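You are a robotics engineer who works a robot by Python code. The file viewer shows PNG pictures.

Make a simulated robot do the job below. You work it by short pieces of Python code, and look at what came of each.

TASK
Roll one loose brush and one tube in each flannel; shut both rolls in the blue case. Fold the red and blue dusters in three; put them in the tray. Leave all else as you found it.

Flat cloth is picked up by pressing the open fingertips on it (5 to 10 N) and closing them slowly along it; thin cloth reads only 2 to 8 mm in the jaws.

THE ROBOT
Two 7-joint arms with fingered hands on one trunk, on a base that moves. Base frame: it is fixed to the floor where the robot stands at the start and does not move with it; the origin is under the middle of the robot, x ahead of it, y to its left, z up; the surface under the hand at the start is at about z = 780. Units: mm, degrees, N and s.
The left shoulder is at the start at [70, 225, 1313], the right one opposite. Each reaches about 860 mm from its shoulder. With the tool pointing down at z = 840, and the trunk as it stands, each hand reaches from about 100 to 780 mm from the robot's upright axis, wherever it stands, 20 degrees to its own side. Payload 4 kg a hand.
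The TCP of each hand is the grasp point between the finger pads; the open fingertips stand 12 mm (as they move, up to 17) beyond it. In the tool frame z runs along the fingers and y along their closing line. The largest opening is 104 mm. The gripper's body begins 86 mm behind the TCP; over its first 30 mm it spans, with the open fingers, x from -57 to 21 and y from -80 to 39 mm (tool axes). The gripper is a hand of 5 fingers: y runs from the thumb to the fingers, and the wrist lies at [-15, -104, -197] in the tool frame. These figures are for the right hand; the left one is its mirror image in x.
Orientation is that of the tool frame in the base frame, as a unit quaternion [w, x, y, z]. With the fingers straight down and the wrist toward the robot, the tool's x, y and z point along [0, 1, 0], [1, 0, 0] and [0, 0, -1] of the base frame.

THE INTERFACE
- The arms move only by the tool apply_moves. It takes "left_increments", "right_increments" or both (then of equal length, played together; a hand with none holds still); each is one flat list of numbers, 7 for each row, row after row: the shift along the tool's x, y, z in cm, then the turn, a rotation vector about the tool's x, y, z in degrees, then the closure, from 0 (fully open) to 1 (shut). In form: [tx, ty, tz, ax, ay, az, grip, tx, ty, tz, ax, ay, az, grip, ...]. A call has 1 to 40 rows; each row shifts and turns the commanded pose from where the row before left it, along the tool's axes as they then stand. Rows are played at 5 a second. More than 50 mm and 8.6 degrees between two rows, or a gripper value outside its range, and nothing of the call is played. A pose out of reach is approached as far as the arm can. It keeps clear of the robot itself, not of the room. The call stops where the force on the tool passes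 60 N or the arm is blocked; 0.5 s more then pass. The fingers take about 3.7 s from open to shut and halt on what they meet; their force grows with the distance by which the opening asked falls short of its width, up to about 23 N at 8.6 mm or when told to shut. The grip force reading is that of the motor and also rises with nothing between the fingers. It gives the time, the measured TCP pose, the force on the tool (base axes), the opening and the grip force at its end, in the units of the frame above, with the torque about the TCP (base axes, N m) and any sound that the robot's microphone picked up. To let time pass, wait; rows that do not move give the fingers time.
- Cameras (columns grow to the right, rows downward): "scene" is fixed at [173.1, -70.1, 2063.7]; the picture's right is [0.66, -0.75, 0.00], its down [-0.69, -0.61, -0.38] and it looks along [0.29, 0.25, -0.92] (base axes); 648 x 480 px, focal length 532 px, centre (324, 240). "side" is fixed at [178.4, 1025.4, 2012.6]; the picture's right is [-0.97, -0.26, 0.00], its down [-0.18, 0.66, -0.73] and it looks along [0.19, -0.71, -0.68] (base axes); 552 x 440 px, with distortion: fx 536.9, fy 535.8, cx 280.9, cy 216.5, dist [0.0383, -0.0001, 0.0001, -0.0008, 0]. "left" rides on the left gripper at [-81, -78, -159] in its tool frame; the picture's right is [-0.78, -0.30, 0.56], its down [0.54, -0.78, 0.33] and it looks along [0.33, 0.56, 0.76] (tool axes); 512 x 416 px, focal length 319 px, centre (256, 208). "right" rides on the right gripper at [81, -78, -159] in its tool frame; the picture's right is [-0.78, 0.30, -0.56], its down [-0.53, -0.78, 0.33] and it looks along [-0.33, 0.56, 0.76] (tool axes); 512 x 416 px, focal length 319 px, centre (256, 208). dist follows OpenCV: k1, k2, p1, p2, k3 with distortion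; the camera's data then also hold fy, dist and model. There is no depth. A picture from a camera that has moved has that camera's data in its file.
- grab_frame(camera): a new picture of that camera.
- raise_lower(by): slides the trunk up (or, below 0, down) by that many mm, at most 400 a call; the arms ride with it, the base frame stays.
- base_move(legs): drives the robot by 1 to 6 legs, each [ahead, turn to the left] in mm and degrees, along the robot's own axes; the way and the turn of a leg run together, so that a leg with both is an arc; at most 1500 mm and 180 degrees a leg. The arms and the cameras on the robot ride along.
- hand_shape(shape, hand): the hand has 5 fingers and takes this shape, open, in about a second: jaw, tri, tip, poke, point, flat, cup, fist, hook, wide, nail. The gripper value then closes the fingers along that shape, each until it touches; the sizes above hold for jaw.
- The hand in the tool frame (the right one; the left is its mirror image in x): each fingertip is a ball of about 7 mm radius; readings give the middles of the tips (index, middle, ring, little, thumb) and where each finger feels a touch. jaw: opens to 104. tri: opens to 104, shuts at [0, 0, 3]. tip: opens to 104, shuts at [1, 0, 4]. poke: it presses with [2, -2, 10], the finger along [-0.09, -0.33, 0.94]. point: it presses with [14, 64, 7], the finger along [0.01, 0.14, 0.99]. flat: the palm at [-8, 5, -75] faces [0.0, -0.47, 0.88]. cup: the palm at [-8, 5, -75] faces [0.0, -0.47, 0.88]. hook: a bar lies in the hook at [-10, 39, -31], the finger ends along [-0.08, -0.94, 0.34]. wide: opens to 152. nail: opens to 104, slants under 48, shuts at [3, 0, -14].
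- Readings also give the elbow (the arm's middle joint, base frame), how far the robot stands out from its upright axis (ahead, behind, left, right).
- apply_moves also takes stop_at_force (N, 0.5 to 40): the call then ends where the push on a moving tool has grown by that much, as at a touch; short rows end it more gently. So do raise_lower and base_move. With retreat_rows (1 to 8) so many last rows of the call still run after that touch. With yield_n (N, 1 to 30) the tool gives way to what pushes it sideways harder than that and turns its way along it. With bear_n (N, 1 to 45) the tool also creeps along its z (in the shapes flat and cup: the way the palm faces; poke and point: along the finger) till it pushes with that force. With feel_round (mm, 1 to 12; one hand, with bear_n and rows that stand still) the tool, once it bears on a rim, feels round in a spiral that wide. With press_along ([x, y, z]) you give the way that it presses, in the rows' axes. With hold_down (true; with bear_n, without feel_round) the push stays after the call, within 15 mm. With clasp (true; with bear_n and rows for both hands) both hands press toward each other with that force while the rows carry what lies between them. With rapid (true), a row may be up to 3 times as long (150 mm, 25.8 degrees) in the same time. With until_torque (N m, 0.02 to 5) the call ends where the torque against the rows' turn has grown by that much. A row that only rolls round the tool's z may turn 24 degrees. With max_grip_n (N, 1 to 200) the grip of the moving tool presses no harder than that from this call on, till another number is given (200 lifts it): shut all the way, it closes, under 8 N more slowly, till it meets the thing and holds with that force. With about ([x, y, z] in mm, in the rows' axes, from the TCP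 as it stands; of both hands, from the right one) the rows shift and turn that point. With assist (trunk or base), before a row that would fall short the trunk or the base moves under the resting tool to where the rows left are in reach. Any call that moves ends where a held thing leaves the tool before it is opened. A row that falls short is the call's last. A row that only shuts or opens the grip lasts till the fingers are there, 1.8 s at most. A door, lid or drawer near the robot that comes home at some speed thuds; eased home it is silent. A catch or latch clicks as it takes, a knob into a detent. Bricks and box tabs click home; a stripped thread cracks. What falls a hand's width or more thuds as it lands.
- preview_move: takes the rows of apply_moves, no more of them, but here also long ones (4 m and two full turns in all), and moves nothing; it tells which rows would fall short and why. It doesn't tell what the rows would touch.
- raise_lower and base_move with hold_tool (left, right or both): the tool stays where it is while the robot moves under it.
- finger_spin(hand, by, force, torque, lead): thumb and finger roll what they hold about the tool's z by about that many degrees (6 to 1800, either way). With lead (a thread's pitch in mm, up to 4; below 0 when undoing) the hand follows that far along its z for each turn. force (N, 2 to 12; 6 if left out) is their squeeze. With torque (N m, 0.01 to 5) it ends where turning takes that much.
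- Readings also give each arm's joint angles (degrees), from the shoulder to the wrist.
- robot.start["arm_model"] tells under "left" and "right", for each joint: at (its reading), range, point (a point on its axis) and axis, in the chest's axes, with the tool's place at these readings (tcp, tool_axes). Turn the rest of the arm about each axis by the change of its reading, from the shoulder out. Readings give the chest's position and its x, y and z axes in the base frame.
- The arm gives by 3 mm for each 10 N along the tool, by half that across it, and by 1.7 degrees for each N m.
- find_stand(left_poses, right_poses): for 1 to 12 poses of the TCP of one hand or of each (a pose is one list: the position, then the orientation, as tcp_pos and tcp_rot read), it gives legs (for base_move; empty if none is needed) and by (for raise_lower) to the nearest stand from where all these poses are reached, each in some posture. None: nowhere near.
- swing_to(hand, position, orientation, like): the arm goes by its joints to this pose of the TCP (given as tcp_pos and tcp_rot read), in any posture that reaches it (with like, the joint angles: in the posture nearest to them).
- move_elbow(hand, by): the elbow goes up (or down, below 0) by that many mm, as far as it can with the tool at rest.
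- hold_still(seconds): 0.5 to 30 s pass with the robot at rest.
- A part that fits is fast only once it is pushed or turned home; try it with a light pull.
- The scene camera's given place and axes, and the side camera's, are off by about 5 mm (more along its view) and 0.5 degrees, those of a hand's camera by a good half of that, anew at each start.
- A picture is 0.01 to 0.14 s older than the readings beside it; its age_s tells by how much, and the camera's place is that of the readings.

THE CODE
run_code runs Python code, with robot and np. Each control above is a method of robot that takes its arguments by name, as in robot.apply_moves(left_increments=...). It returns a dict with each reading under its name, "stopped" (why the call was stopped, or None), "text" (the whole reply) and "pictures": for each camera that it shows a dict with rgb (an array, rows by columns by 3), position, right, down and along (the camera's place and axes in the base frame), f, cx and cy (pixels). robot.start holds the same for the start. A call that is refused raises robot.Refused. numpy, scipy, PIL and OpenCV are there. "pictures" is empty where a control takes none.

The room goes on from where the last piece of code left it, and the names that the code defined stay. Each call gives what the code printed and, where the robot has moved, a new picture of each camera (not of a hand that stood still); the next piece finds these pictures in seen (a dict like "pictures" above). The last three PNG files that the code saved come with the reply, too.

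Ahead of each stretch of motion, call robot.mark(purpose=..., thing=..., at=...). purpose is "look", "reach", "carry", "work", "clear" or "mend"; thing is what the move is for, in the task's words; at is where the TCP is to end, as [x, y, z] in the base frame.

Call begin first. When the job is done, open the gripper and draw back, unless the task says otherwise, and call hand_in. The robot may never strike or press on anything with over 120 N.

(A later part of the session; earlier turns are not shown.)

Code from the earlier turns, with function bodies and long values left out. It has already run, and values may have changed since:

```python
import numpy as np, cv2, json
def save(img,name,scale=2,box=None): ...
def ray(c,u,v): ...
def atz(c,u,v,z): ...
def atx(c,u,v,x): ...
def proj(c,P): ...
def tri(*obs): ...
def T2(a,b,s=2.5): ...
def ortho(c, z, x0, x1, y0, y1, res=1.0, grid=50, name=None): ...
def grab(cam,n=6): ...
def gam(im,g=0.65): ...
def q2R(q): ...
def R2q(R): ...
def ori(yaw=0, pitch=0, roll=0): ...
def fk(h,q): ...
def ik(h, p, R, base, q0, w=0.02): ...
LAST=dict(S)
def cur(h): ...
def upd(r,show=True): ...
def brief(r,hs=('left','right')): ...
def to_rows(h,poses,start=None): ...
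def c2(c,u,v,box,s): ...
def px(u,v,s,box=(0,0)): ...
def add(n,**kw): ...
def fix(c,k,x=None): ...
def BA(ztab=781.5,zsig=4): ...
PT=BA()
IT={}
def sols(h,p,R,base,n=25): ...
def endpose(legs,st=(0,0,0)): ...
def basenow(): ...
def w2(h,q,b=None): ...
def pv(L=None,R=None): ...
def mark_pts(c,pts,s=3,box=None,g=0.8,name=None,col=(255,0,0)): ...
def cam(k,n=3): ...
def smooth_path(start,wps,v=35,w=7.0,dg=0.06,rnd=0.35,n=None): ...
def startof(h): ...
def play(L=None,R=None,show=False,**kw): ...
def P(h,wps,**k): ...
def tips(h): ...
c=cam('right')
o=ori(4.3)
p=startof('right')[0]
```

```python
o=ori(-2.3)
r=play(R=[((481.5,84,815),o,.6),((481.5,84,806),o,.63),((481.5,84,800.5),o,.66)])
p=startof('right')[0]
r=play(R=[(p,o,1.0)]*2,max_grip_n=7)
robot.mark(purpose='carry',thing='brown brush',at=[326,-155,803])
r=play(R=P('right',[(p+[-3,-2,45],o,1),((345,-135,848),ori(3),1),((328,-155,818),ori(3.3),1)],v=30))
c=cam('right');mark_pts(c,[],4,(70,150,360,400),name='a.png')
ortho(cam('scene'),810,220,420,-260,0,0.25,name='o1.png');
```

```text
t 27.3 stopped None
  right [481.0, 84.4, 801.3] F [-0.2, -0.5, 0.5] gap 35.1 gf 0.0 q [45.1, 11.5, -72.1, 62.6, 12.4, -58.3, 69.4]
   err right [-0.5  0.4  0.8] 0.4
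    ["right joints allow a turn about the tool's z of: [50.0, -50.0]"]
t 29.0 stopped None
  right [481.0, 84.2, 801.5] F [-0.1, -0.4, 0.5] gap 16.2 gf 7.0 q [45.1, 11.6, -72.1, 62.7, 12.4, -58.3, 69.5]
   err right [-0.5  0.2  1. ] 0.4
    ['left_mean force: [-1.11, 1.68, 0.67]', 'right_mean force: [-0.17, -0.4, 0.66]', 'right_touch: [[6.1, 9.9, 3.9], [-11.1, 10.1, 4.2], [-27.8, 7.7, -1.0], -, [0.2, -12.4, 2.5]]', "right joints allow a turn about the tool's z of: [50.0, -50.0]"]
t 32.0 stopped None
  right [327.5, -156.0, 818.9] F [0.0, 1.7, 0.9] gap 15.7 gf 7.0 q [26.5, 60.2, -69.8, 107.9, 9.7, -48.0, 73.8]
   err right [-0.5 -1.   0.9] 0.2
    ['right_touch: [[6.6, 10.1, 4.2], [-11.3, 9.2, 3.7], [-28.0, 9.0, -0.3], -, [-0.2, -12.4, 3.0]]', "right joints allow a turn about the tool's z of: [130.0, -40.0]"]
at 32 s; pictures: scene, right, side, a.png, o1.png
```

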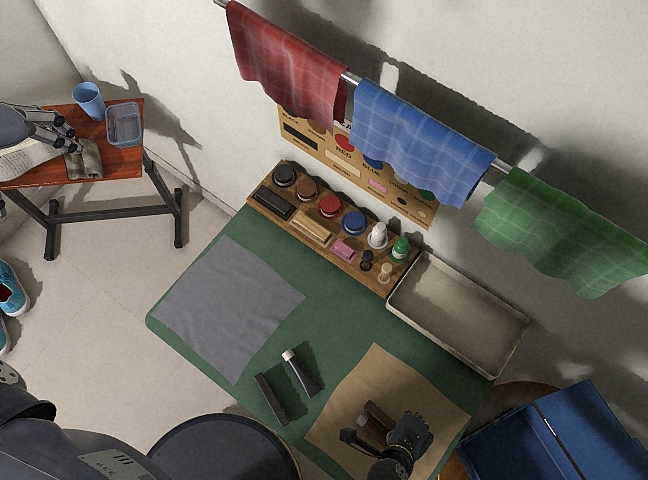

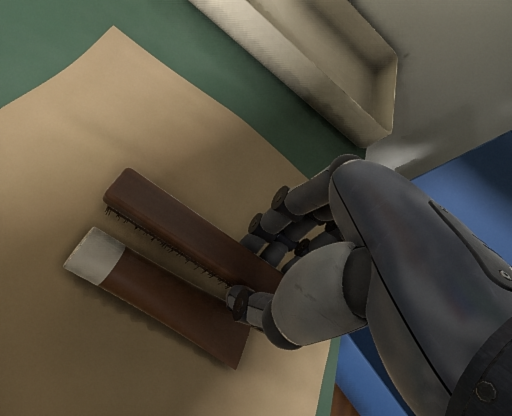

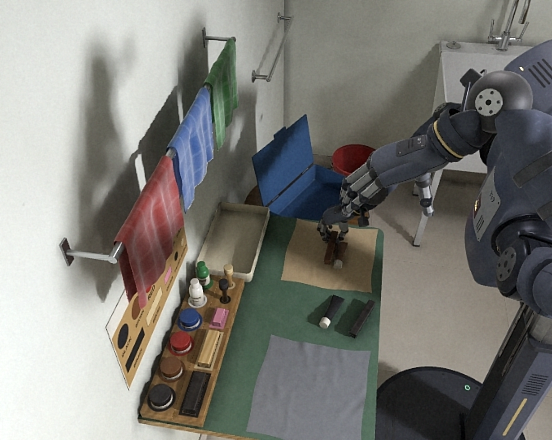

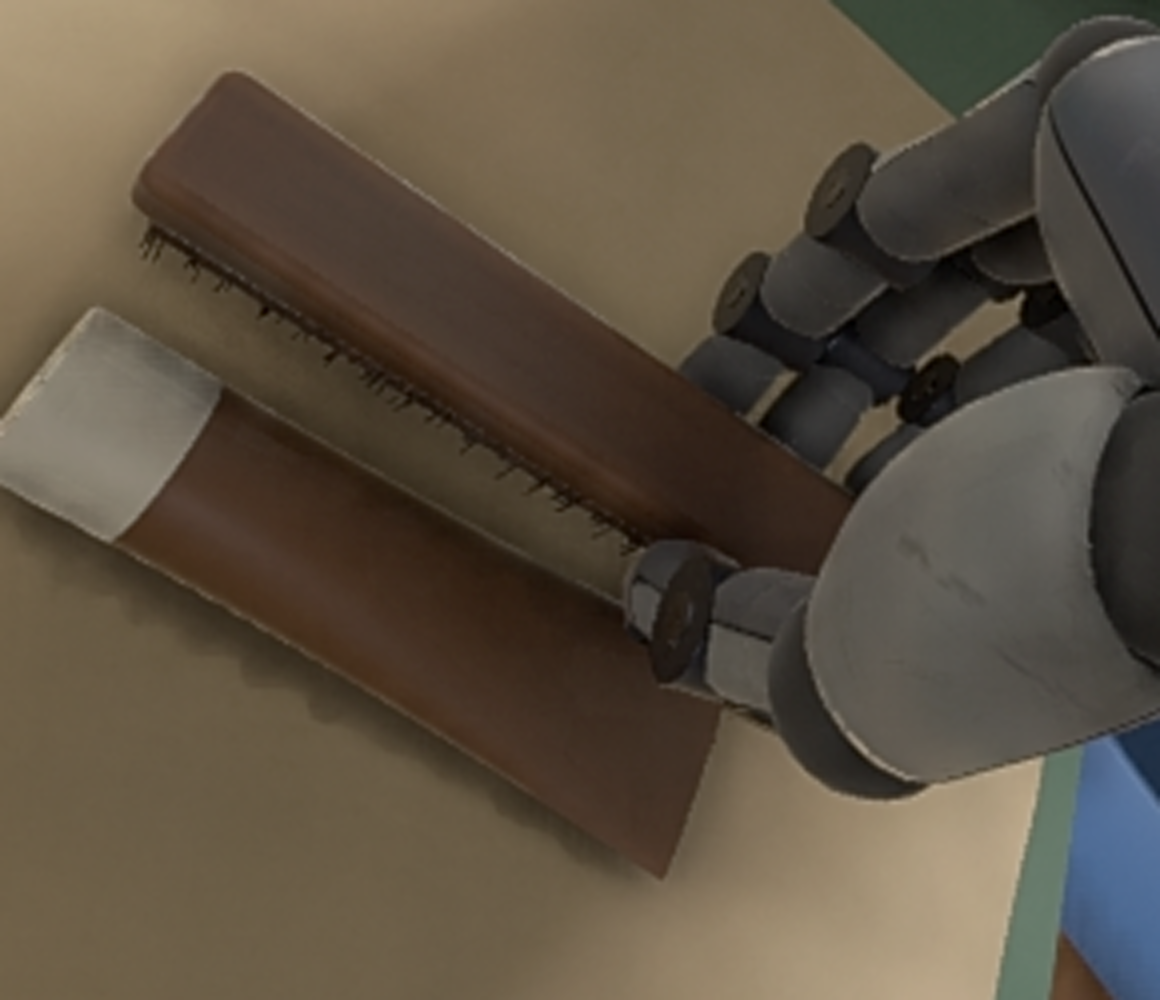

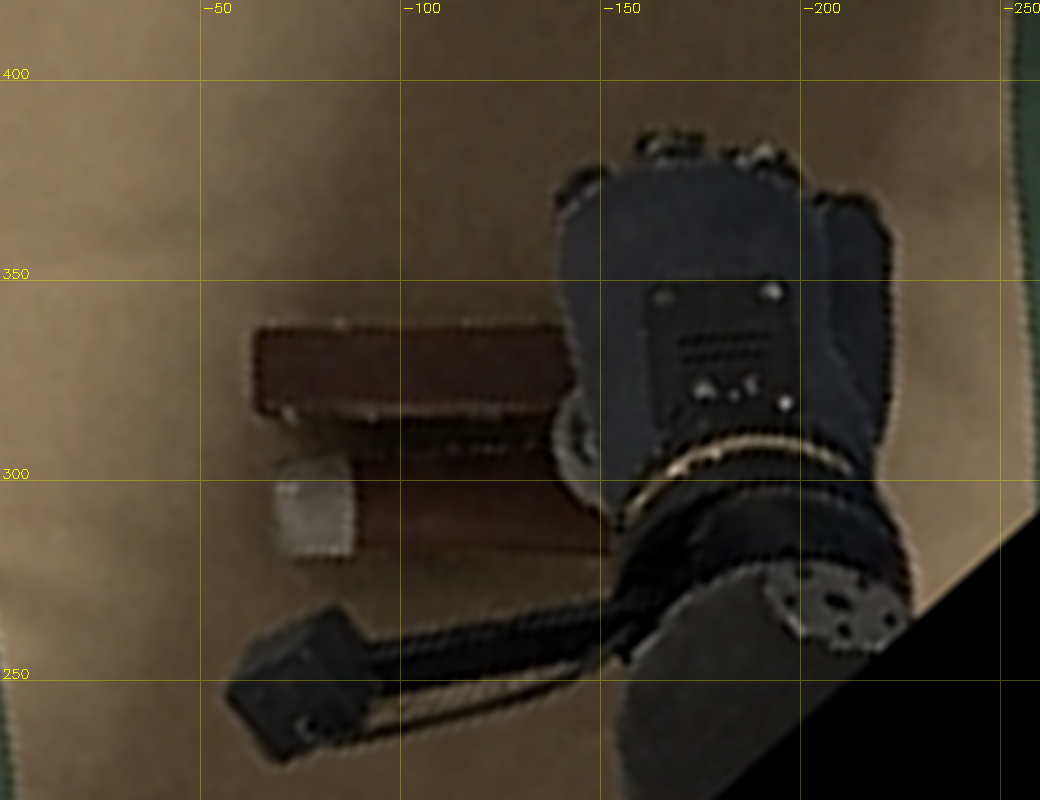

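```python
o=ori(6.5)
r=play(R=[((328.5,-154.5,812),ori(5.5),1),((328,-154.5,806),o,1),((328,-154.5,802.3),o,1)],stop_at_force=6)
p=startof('right')[0]
robot.mark(purpose='clear',thing='brown brush',at=[260,-225,870])
r=play(R=[(p+[0,0,0.5],o,.76)])
r=play(R=P('right',[(p+[0,0,40],o,.74),((260,-225,870),ori(12),.72)],v=28))
ortho(cam('scene'),795,150,520,-320,60,0.4,name='o1.png');
```

```text
t 33.0 stopped None
  right [328.4, -155.4, 804.2] F [-0.1, 0.6, 2.3] gap 15.7 gf 7.1 q [26.3, 59.3, -70.7, 104.9, 9.3, -44.1, 71.4]
   err right [ 0.4 -0.9  1.9] 0.3
    ['right_touch: [[5.8, 11.0, 3.8], [-10.9, 9.4, 3.5], [-28.0, 8.4, -0.4], -, [0.1, -12.1, 4.4]]', "right joints allow a turn about the tool's z of: [140.0, -40.0]"]
t 34.1 stopped None
  right [328.4, -155.1, 804.5] F [-0.3, 0.6, 2.4] gap 24.1 gf 0.0 q [26.3, 59.3, -70.7, 105.0, 9.3, -44.1, 71.5]
   err right [ 0.4 -0.6  1.7] 0.3
    ["right joints allow a turn about the tool's z of: [140.0, -40.0]"]
t 36.0 stopped None
  right [260.4, -225.9, 871.4] F [0.2, 1.3, 0.6] gap 27.5 gf 0.1 q [22.6, 82.6, -71.6, 120.8, 7.6, -33.3, 75.2]
   err right [ 0.4 -0.9  1.4] 0.2
    ["right joints allow a turn about the tool's z of: [130.0, -10.0]"]
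at 36 s; pictures: scene, right, side, o1.png
```

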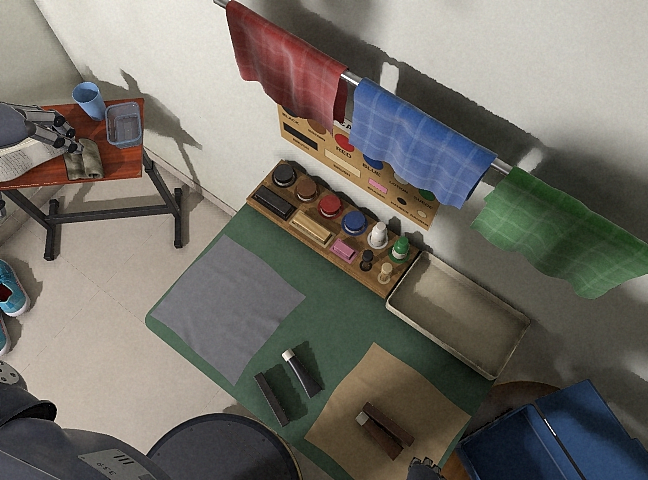

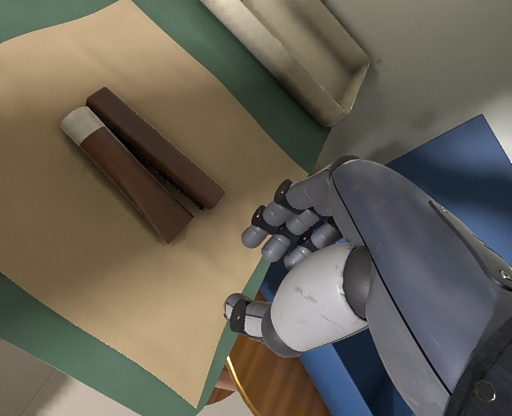

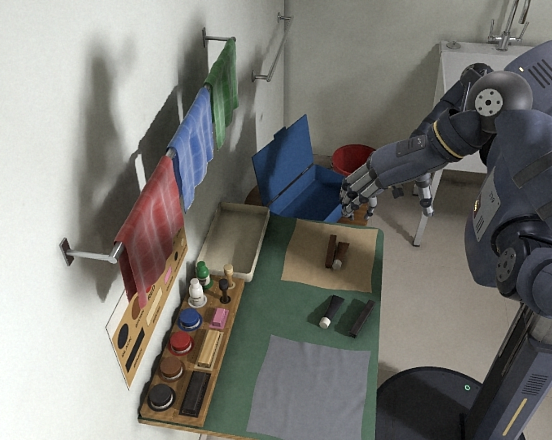

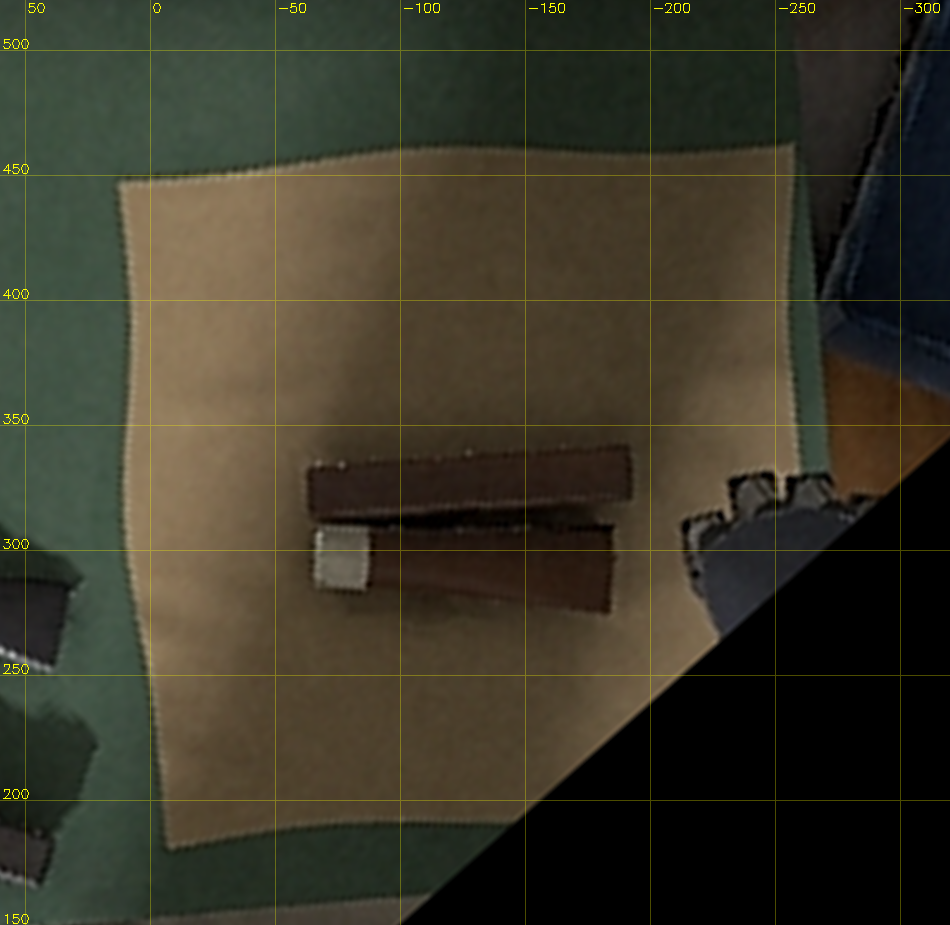

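```python
tp=[280,100,900]
q1=ik('left',tp,ori(-10.7),basenow(),np.array([38,22,-78,110,8,-80,66.]))[0]
q0=np.array(LAST['left_joint angles'])
for s in np.linspace(0,1,6): print(w2('left',q0+(q1-q0)*s)[0])
robot.mark(purpose='reach',thing='black tube',at=[282.6,97.3,793])
try:
    r=upd(robot.swing_to(hand='left',position=tp,orientation=R2q(ori(-10.7)),like=[float(a) for a in q1]),False);brief(r)
    mark_pts(cam('left'),list(IT.values())+[PT['T_gnr'],PT['T_tnl']],3,(180,100,512,416),name='a.png')
except robot.Refused as e: print('refused',e)
```

```text
[ 180.2  401.8 1474.3]
[ 241.2  541.8 1350.4]
[ 282.   568.4 1165.1]
[308.4 476.  999.8]
[313.9 304.2 906.7]
[280. 100. 900.]
refused it found no way there; nothing moved
at 36 s; pictures: scene, side
```

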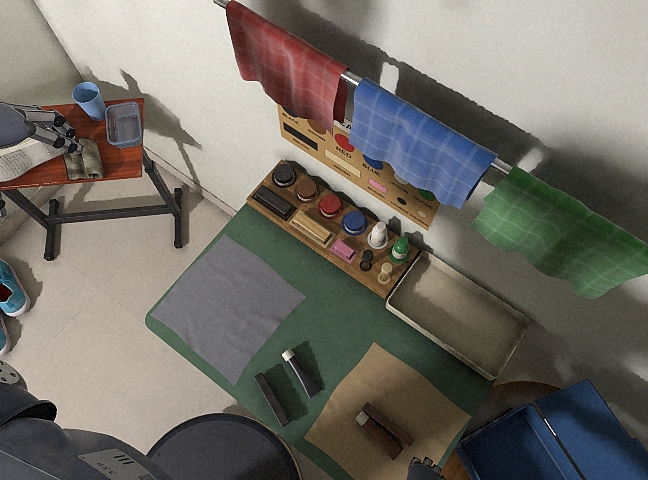

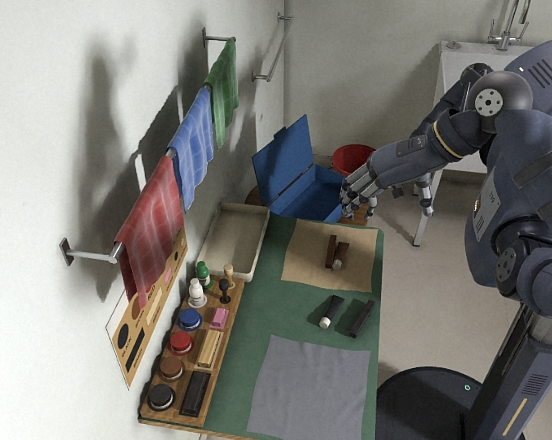

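```python
def pvq(L=None,R=None):
    D={h:list(x) for h,x in (('left',L),('right',R)) if x}
    n=max(len(x) for x in D.values())
    for h in D: D[h]+= [D[h][-1]]*(n-len(D[h]))
    if n>40:
        idx=np.unique(np.round(np.linspace(0,n-1,40)).astype(int));D={h:[x[i] for i in idx] for h,x in D.items()}
    r=robot.preview_move(**{h+'_increments':to_rows(h,x,startof(h)) for h,x in D.items()})
    t='\n'.join(l for l in r['text'].split('\n') if 'fingertips at' not in l);print('PREVIEW',n,t);return 'every row is in reach' in t
Lp=P('left',[((320,420,1300),ori(2),0.1),((350,340,1080),ori(-3),.25),((300,130,900),ori(-10),.4),((282.6,97.3,850),ori(-10.7),.5),((282.6,97.3,818),ori(-10.7),.5)],v=44)
pvq(L=Lp)
```

```text
PREVIEW 21 left hand would fall short: row 14, 15, 16, 17, 18, 19, 20, 21 (row 14: joint 1, 2 at its end (1 is at the shoulder); short by 6.0 mm and 0.0 degrees; another posture of the arm reaches the last pose; with assist the robot looks for a place from which the rows are in reach)
at 36 s; pictures: scene, side
```

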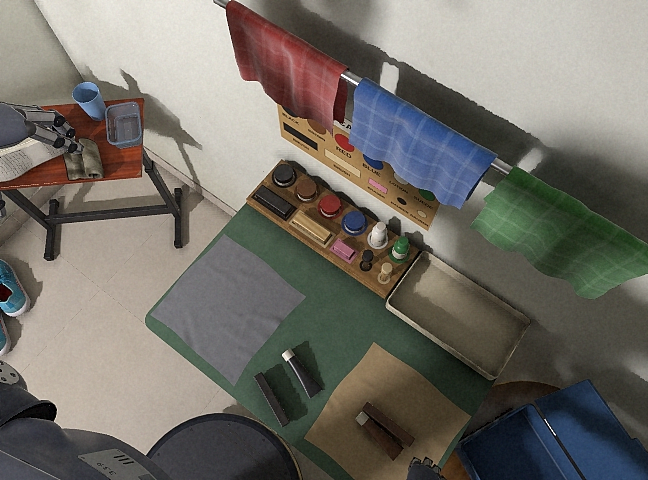

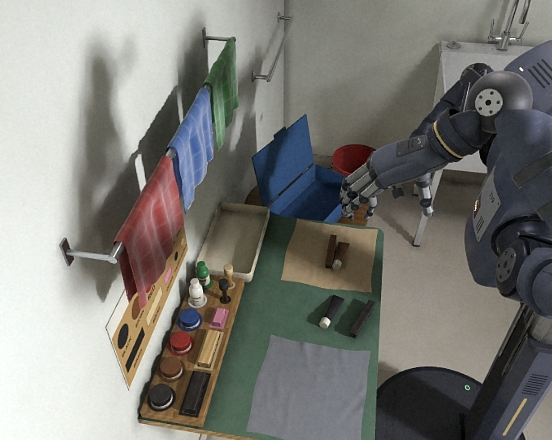

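```python
tp=[310,340,940]
q1=ik('left',tp,ori(-5),basenow(),np.array([34,50,-65,120,15,-65,66.]))[0];print(q1)
q0=np.array(LAST['left_joint angles'])
for s in np.linspace(0,1,6): print(w2('left',q0+(q1-q0)*s)[0])
try:
    r=upd(robot.swing_to(hand='left',position=tp,orientation=R2q(ori(-5)),like=[float(a) for a in q1]),False);brief(r)
    Lp=P('left',[((288,125,880),ori(-10),.35),((282.6,97.3,845),ori(-10.7),.45),((282.6,97.3,818),ori(-10.7),.5)],v=35)
    if pvq(L=Lp):
        play(L=Lp)
        mark_pts(cam('left'),list(IT.values())+[PT['T_gnr'],PT['T_tnl']],3,(180,100,512,416),name='a.png')
except robot.Refused as e: print('refused',e)
```

```text
[ 36.8  59.5 -63.9 123.   26.7 -63.3  58.4]
[ 180.2  401.8 1474.3]
[ 237.5  514.6 1386.8]
[ 275.4  570.8 1259.5]
[ 302.6  554.7 1125.2]
[ 318.   471.6 1013. ]
[310. 340. 940.]
t 39.6 stopped None
  left [310.2, 339.8, 939.9] F [-1.3, 2.9, -0.3] gap 103.8 gf 0.0 q [35.3, 58.9, -62.0, 122.9, 26.7, -64.2, 57.5]
  right [260.4, -225.6, 871.7] F [-0.3, 0.4, -1.0] gap 27.5 gf 0.1 q [22.7, 82.6, -71.7, 120.8, 7.6, -33.4, 75.2]
PREVIEW 11 every row is in reach
t 42.2 stopped None
  left [282.0, 97.4, 818.7] F [-1.3, 1.4, 0.0] gap 46.7 gf 0.0 q [29.4, 18.8, -77.3, 100.3, -0.8, -71.7, 66.1]
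   err left [-0.6  0.1  0.7] 0.4
    ["left joints allow a turn about the tool's z of: [70.0, -60.0]"]
at 42 s; pictures: scene, left, side, a.png
```

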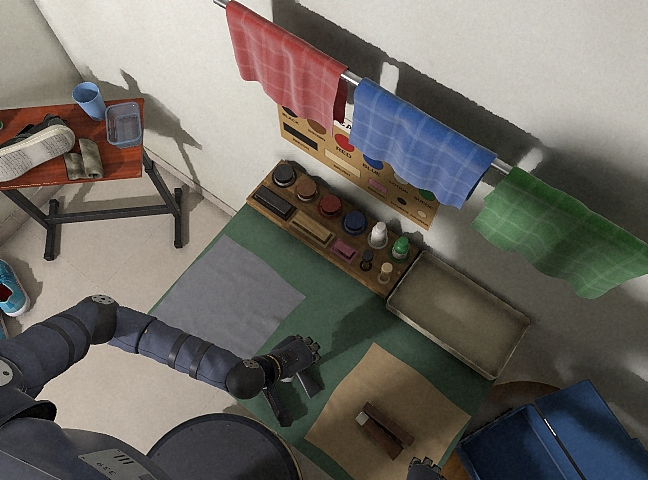

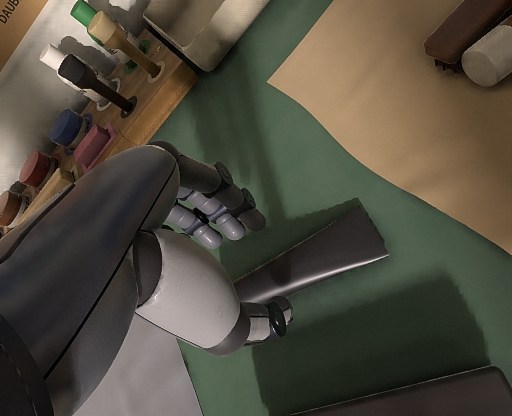

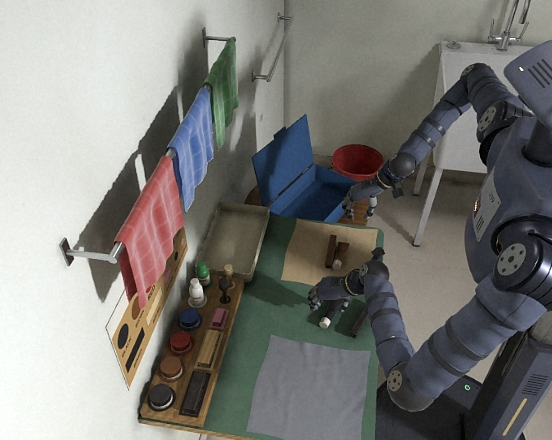

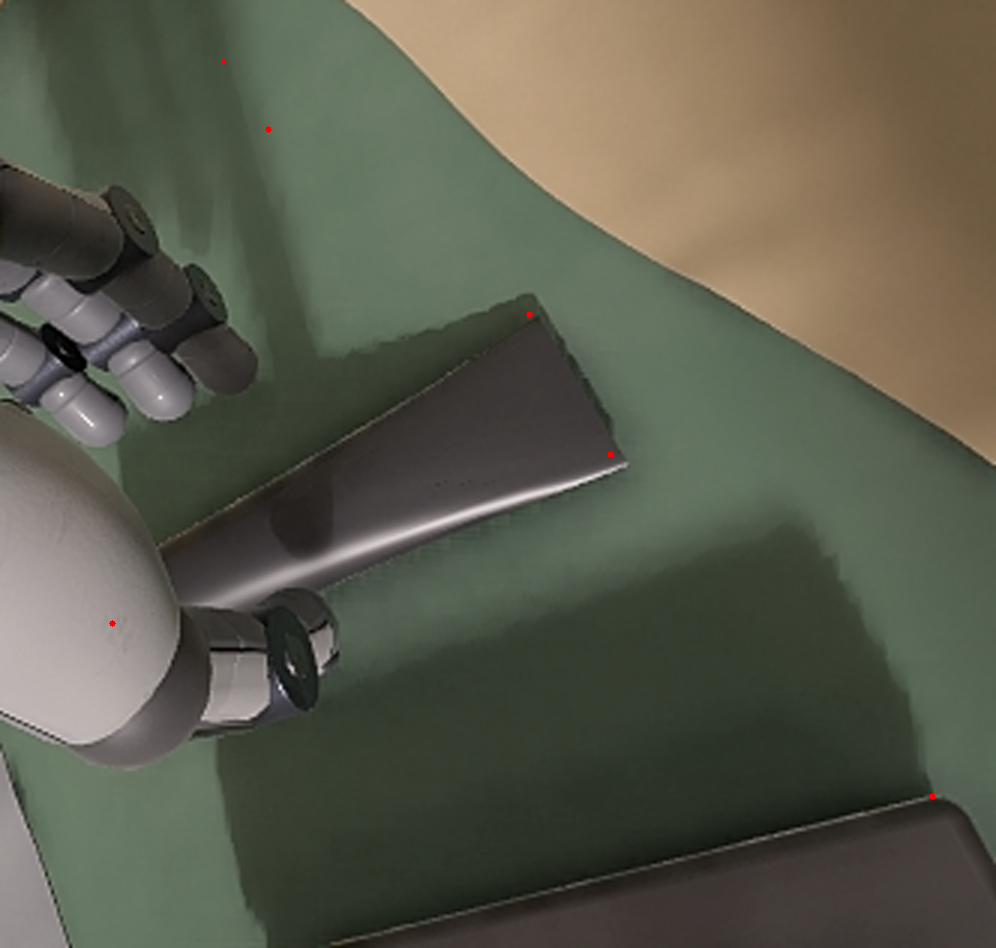

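```python
o=ori(-10.7)
r=play(L=[((282.6,97.5,806),o,.52),((282.6,97.5,797),o,.54),((282.6,97.5,792),o,.56)])
p=startof('left')[0]
r=play(L=[(p,o,1.0)]*2,max_grip_n=6)
robot.mark(purpose='carry',thing='black tube',at=[257,345,796])
r=play(L=P('left',[(p+[0,3,42],o,1),((260,315,838),ori(0),1),((257,345,812),ori(1),1)],v=30))
ortho(cam('scene'),800,120,450,170,520,0.35,name='o1.png');
```

```text
t 43.3 stopped None
  left [282.4, 97.2, 792.5] F [-0.8, 2.4, 1.4] gap 46.7 gf 0.1 q [27.9, 18.0, -77.7, 95.6, -2.8, -67.6, 67.0]
   err left [-0.2 -0.3  0.5] 0.3
    ["left joints allow a turn about the tool's z of: [60.0, -60.0]"]
t 45.0 stopped None
  left [282.4, 97.4, 792.7] F [-0.7, 2.4, 1.3] gap 26.1 gf 6.4 q [27.9, 18.0, -77.7, 95.7, -2.8, -67.6, 66.9]
   err left [-0.2 -0.1  0.7] 0.3
    ['left_mean force: [-0.75, 2.41, 1.57]', 'left_touch: [[-7.5, 13.9, 4.3], [9.8, 12.6, 2.9], [27.5, 9.4, 1.2], -, [-0.5, -17.0, 3.8]]', 'right_mean force: [-1.49, 0.21, -0.62]', "left joints allow a turn about the tool's z of: [60.0, -60.0]"]
t 47.9 stopped None
  left [257.3, 345.4, 811.6] F [0.8, 2.4, 0.6] gap 26.1 gf 6.3 q [21.1, 55.4, -69.2, 113.2, 2.0, -54.3, 74.9]
   err left [ 0.3  0.4 -0.4] 0.4
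    ['left_touch: [[-6.5, 12.6, 4.6], [10.5, 12.1, 2.0], [26.4, 10.5, 1.1], -, [-0.2, -16.8, 4.1]]', "left joints allow a turn about the tool's z of: [50.0, -90.0]"]
at 48 s; pictures: scene, left, side, o1.png
```

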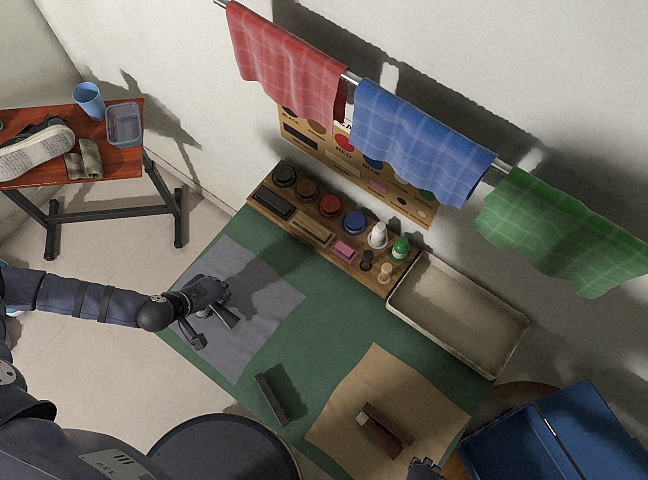

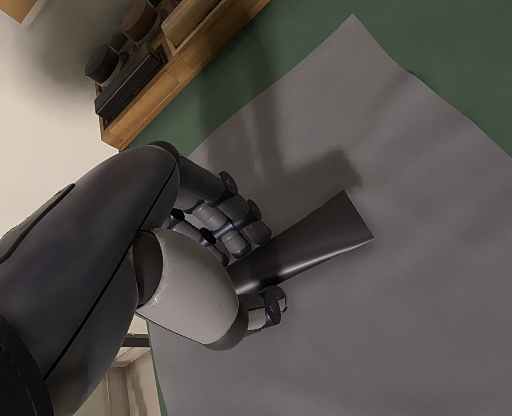

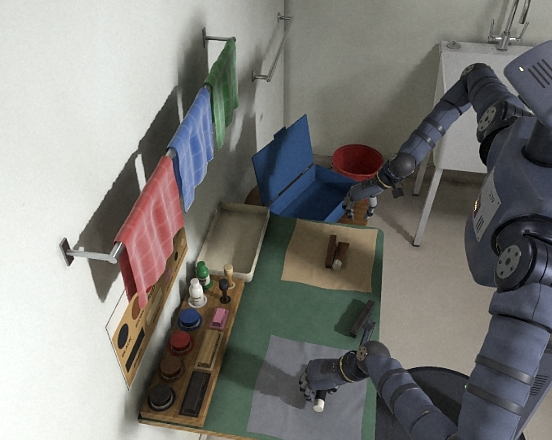

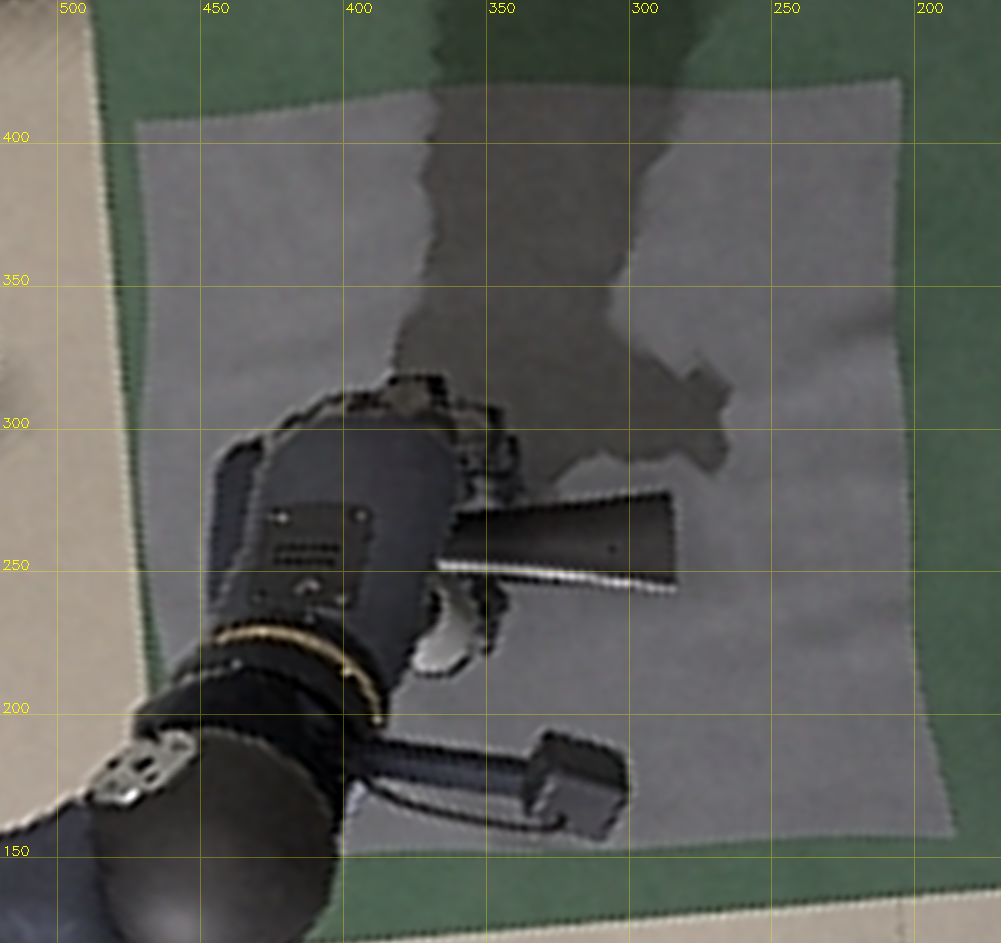

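```python
o=ori(0)
r=play(L=[((256.5,344,804),ori(.5),1),((256,343.5,798),o,1),((256,343.5,795),o,1)],stop_at_force=6)
p=startof('left')[0]
robot.mark(purpose='clear',thing='black tube',at=[256,343,840])
r=play(L=[(p,o,.62)])
robot.mark(purpose='reach',thing='black brush',at=[185.3,73.3,802])
r=play(L=P('left',[(p+[0,0,45],o,.6),((192,100,850),ori(-15),.58),((185.3,73.3,826),ori(-16.5),.58)],v=32))
ortho(cam('scene'),786,120,450,0,520,0.45,name='o1.png');
mark_pts(cam('left'),[IT[k] for k in IT if k.startswith('bkL') or k.startswith('bkR')],3,(180,100,512,416),name='a.png');
```

```text
t 49.0 stopped None
  left [256.5, 344.1, 794.3] F [-1.1, 3.7, 0.1] gap 24.4 gf 6.1 q [20.1, 54.0, -69.7, 110.2, 0.3, -51.8, 74.7]
   err left [ 0.5  0.6 -0.7] 0.4
    ['left_touch: [[-6.4, 12.3, 5.2], [9.9, 11.9, 2.8], [27.0, 11.0, 2.1], -, [-0.1, -17.2, 5.4]]', "left joints allow a turn about the tool's z of: [50.0, -120.0]"]
t 50.2 stopped None
  left [256.5, 344.0, 794.8] F [-1.1, 3.6, 0.6] gap 38.0 gf 0.0 q [20.1, 54.0, -69.6, 110.2, 0.3, -51.8, 74.7]
   err left [ 0.5  0.5 -0.2] 0.4
    ['left_mean force: [-1.16, 3.63, 0.39]', 'right_mean force: [-0.4, 0.01, -0.27]', "left joints allow a turn about the tool's z of: [50.0, -120.0]"]
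t 53.1 stopped None
  left [184.6, 72.8, 826.0] F [-0.6, 2.4, 0.9] gap 42.6 gf 0.1 q [21.5, 19.4, -82.9, 111.2, -9.8, -78.1, 66.3]
   err left [-0.7 -0.5  0. ] 0.2
    ["left joints allow a turn about the tool's z of: [80.0, -70.0]"]
at 53 s; pictures: scene, left, side, o1.png, a.png
```

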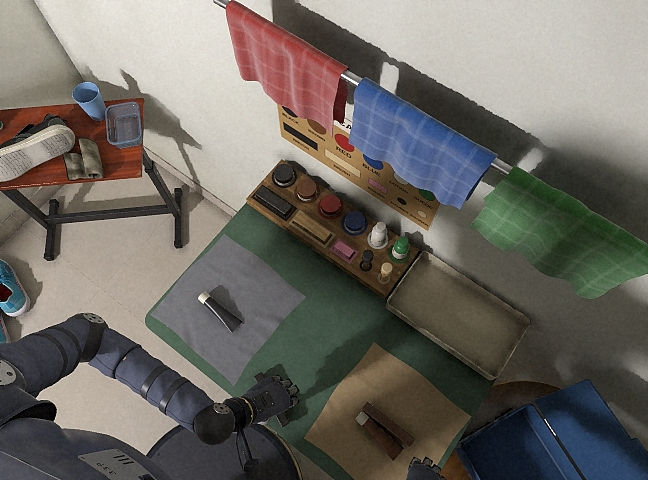

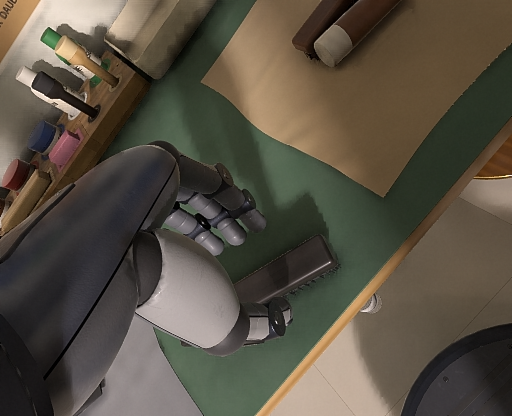

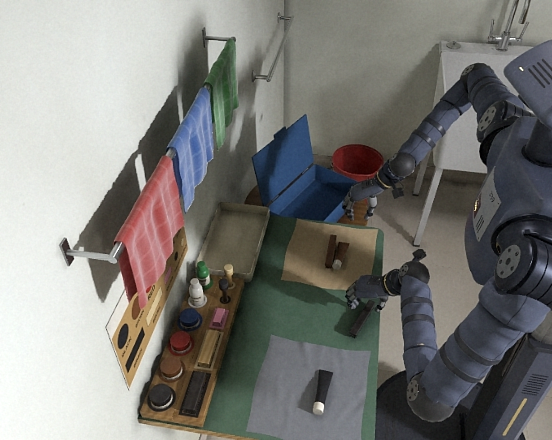

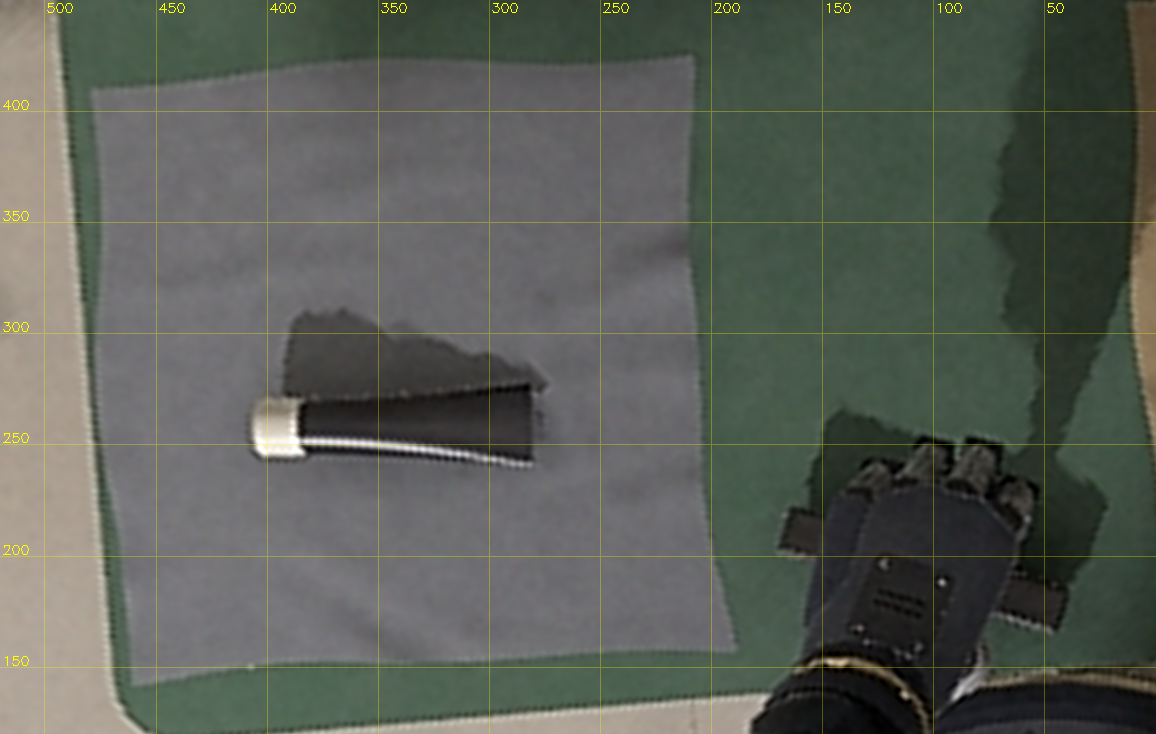

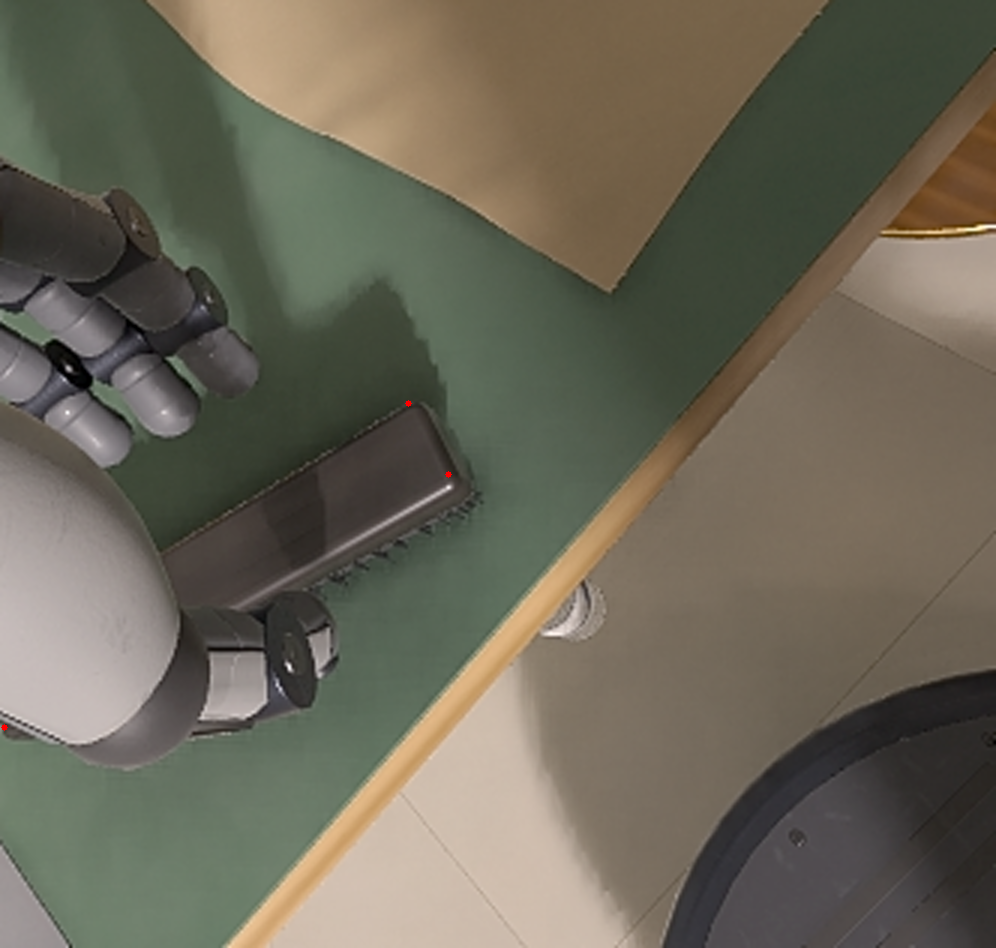

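```python
o=ori(-16.5)
r=play(L=[((185.3,73.3,815),o,.6),((185.3,73.3,807),o,.63),((185.3,73.3,802),o,.66)])
p=startof('left')[0]
r=play(L=[(p,o,1.0)]*2,max_grip_n=7)
robot.mark(purpose='carry',thing='black brush',at=[286,311,804])
r=play(L=P('left',[(p+[2,4,45],o,1),((280,285,850),ori(3),1),((287,311,820),ori(4.5),1)],v=30))
ortho(cam('scene'),822,200,380,220,460,0.25,name='o1.png');
ortho(cam('side'),822,200,380,220,460,0.25,name='o2.png');
```

```text
t 54.1 stopped None
  left [185.2, 73.2, 801.9] F [-0.2, 1.5, -0.7] gap 34.5 gf 0.1 q [20.3, 19.3, -83.2, 107.0, -11.4, -74.2, 67.4]
   err left [-0.1 -0.1 -0.1] 0.2
    ["left joints allow a turn about the tool's z of: [80.0, -70.0]"]
t 55.6 stopped None
  left [185.1, 73.2, 802.1] F [-0.3, 1.3, -0.6] gap 17.4 gf 6.8 q [20.3, 19.3, -83.2, 107.1, -11.4, -74.2, 67.4]
   err left [-0.2 -0.1  0.1] 0.2
    ['left_mean force: [-0.22, 1.42, -0.59]', 'left_touch: [[-6.2, 12.1, 4.1], [11.4, 9.1, 3.8], [26.4, 7.9, 0.2], -, [-0.6, -11.6, 3.5]]', 'right_mean force: [-1.15, -0.14, -0.41]', "left joints allow a turn about the tool's z of: [80.0, -70.0]"]
t 58.7 stopped None
  left [287.6, 311.3, 819.7] F [-1.7, 2.1, 1.3] gap 17.7 gf 7.1 q [22.6, 47.1, -66.2, 110.8, 3.3, -62.2, 72.9]
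   err left [ 0.6  0.3 -0.3] 0.5
    ['left_touch: [[-5.9, 9.4, 3.8], [11.2, 8.7, 3.6], [27.2, 8.1, 0.4], -, [0.1, -12.1, 3.2]]', "left joints allow a turn about the tool's z of: [60.0, -80.0]"]
at 59 s; pictures: scene, left, side, o1.png, o2.png
```

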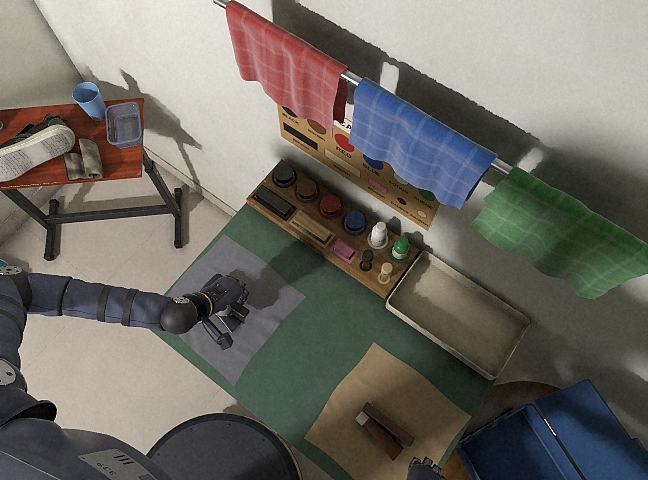

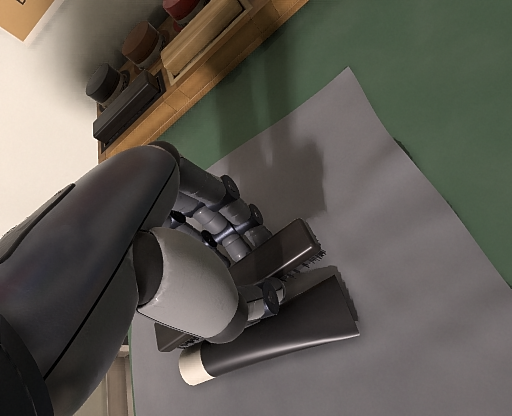

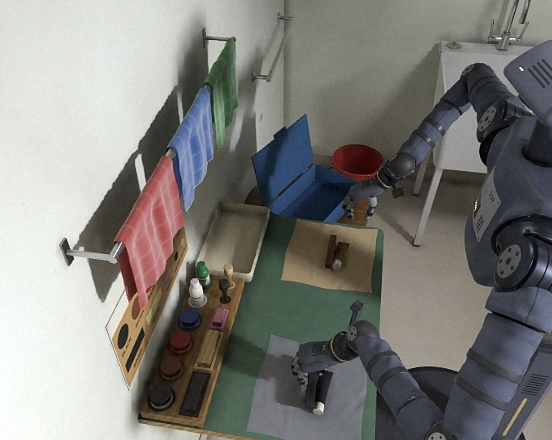

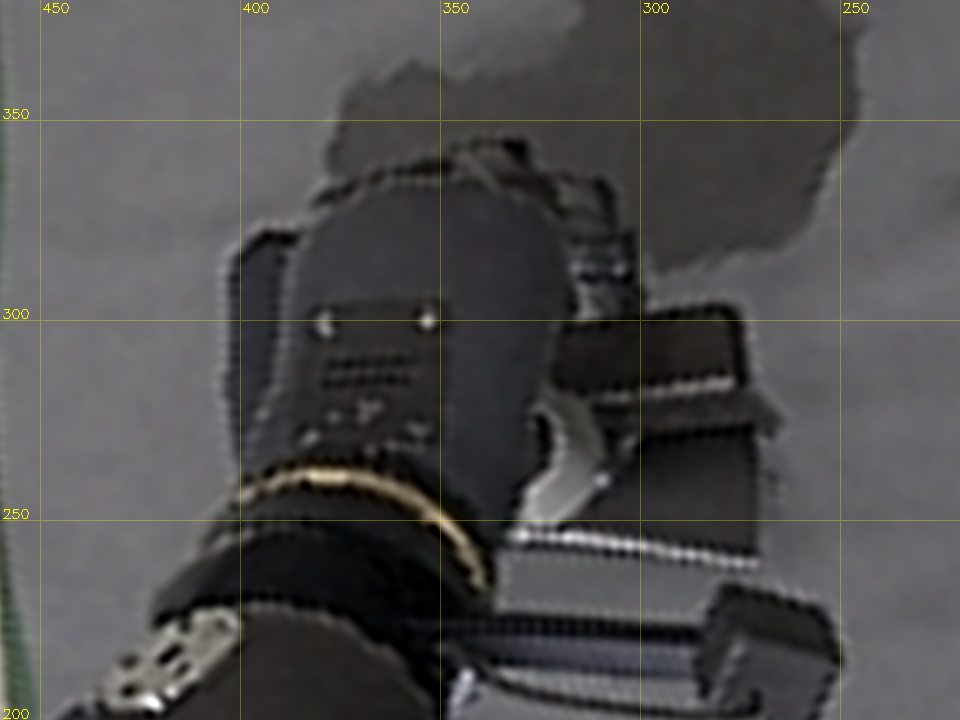

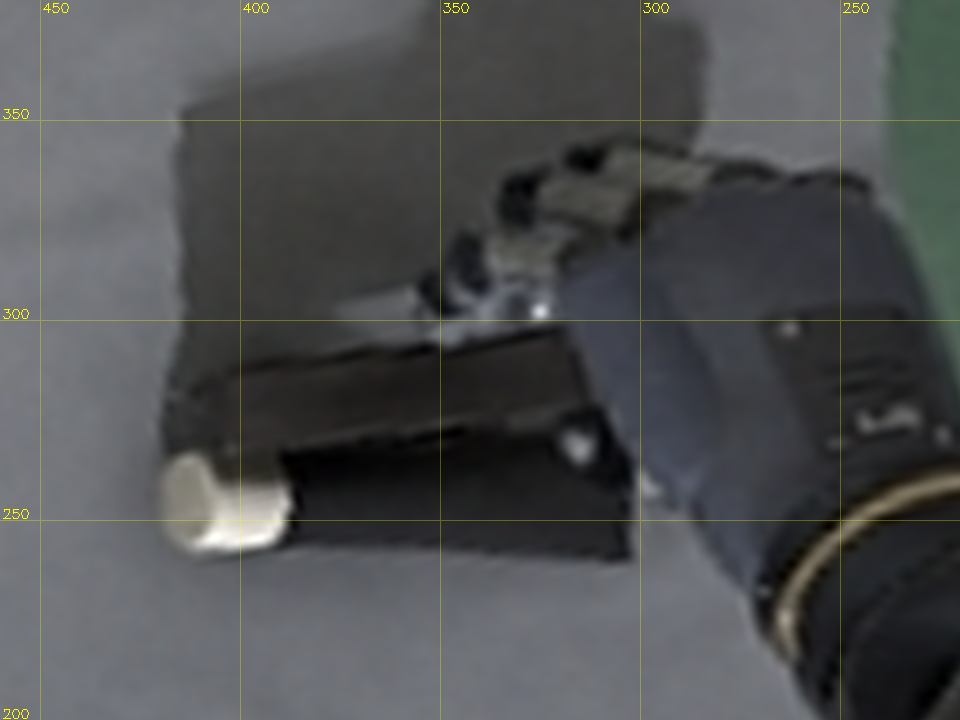

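```python
o=ori(-0.3)
r=play(L=[((286,312,814),ori(1),1),((285,313,808),o,1),((285,313,804),o,1)],stop_at_force=6)
p=startof('left')[0]
robot.mark(purpose='clear',thing='black brush',at=[285,313,845])
r=play(L=[(p+[0,0,1],o,.76)])
oL=ori(-12);oR=ori(18)
pL=np.array([173,420.6,800.]);pR=np.array([181.5,244.5,800.])
Lp=P('left',[(p+[0,0,42],o,.74),(pL+[10,-5,45],oL,.72),(pL,oL,.72)],v=25)
Rp=P('right',[((220,-50,880),ori(14),.72),(pR+[0,-25,50],oR,.72),(pR,oR,.72)],v=36)
print(len(Lp),len(Rp));pvq(Lp,Rp)
```

```text
t 59.8 stopped None
  left [285.6, 313.5, 804.1] F [1.0, 2.0, -0.3] gap 17.7 gf 7.2 q [23.3, 48.1, -68.6, 108.2, 3.4, -56.1, 70.7]
   err left [0.6 0.5 0.1] 0.4
    ['left_touch: [[-6.1, 10.3, 4.3], [11.4, 8.8, 4.7], [27.1, 8.3, 1.3], -, [-0.2, -12.0, 2.6]]', "left joints allow a turn about the tool's z of: [50.0, -110.0]"]
t 60.8 stopped None
  left [285.7, 313.3, 804.6] F [1.0, 1.8, 0.1] gap 22.9 gf 0.0 q [23.3, 48.1, -68.6, 108.3, 3.4, -56.1, 70.7]
   err left [ 0.7  0.3 -0.4] 0.4
    ["left joints allow a turn about the tool's z of: [50.0, -110.0]"]
11 16
PREVIEW 16 every row is in reach
at 61 s; pictures: scene, left, side
```

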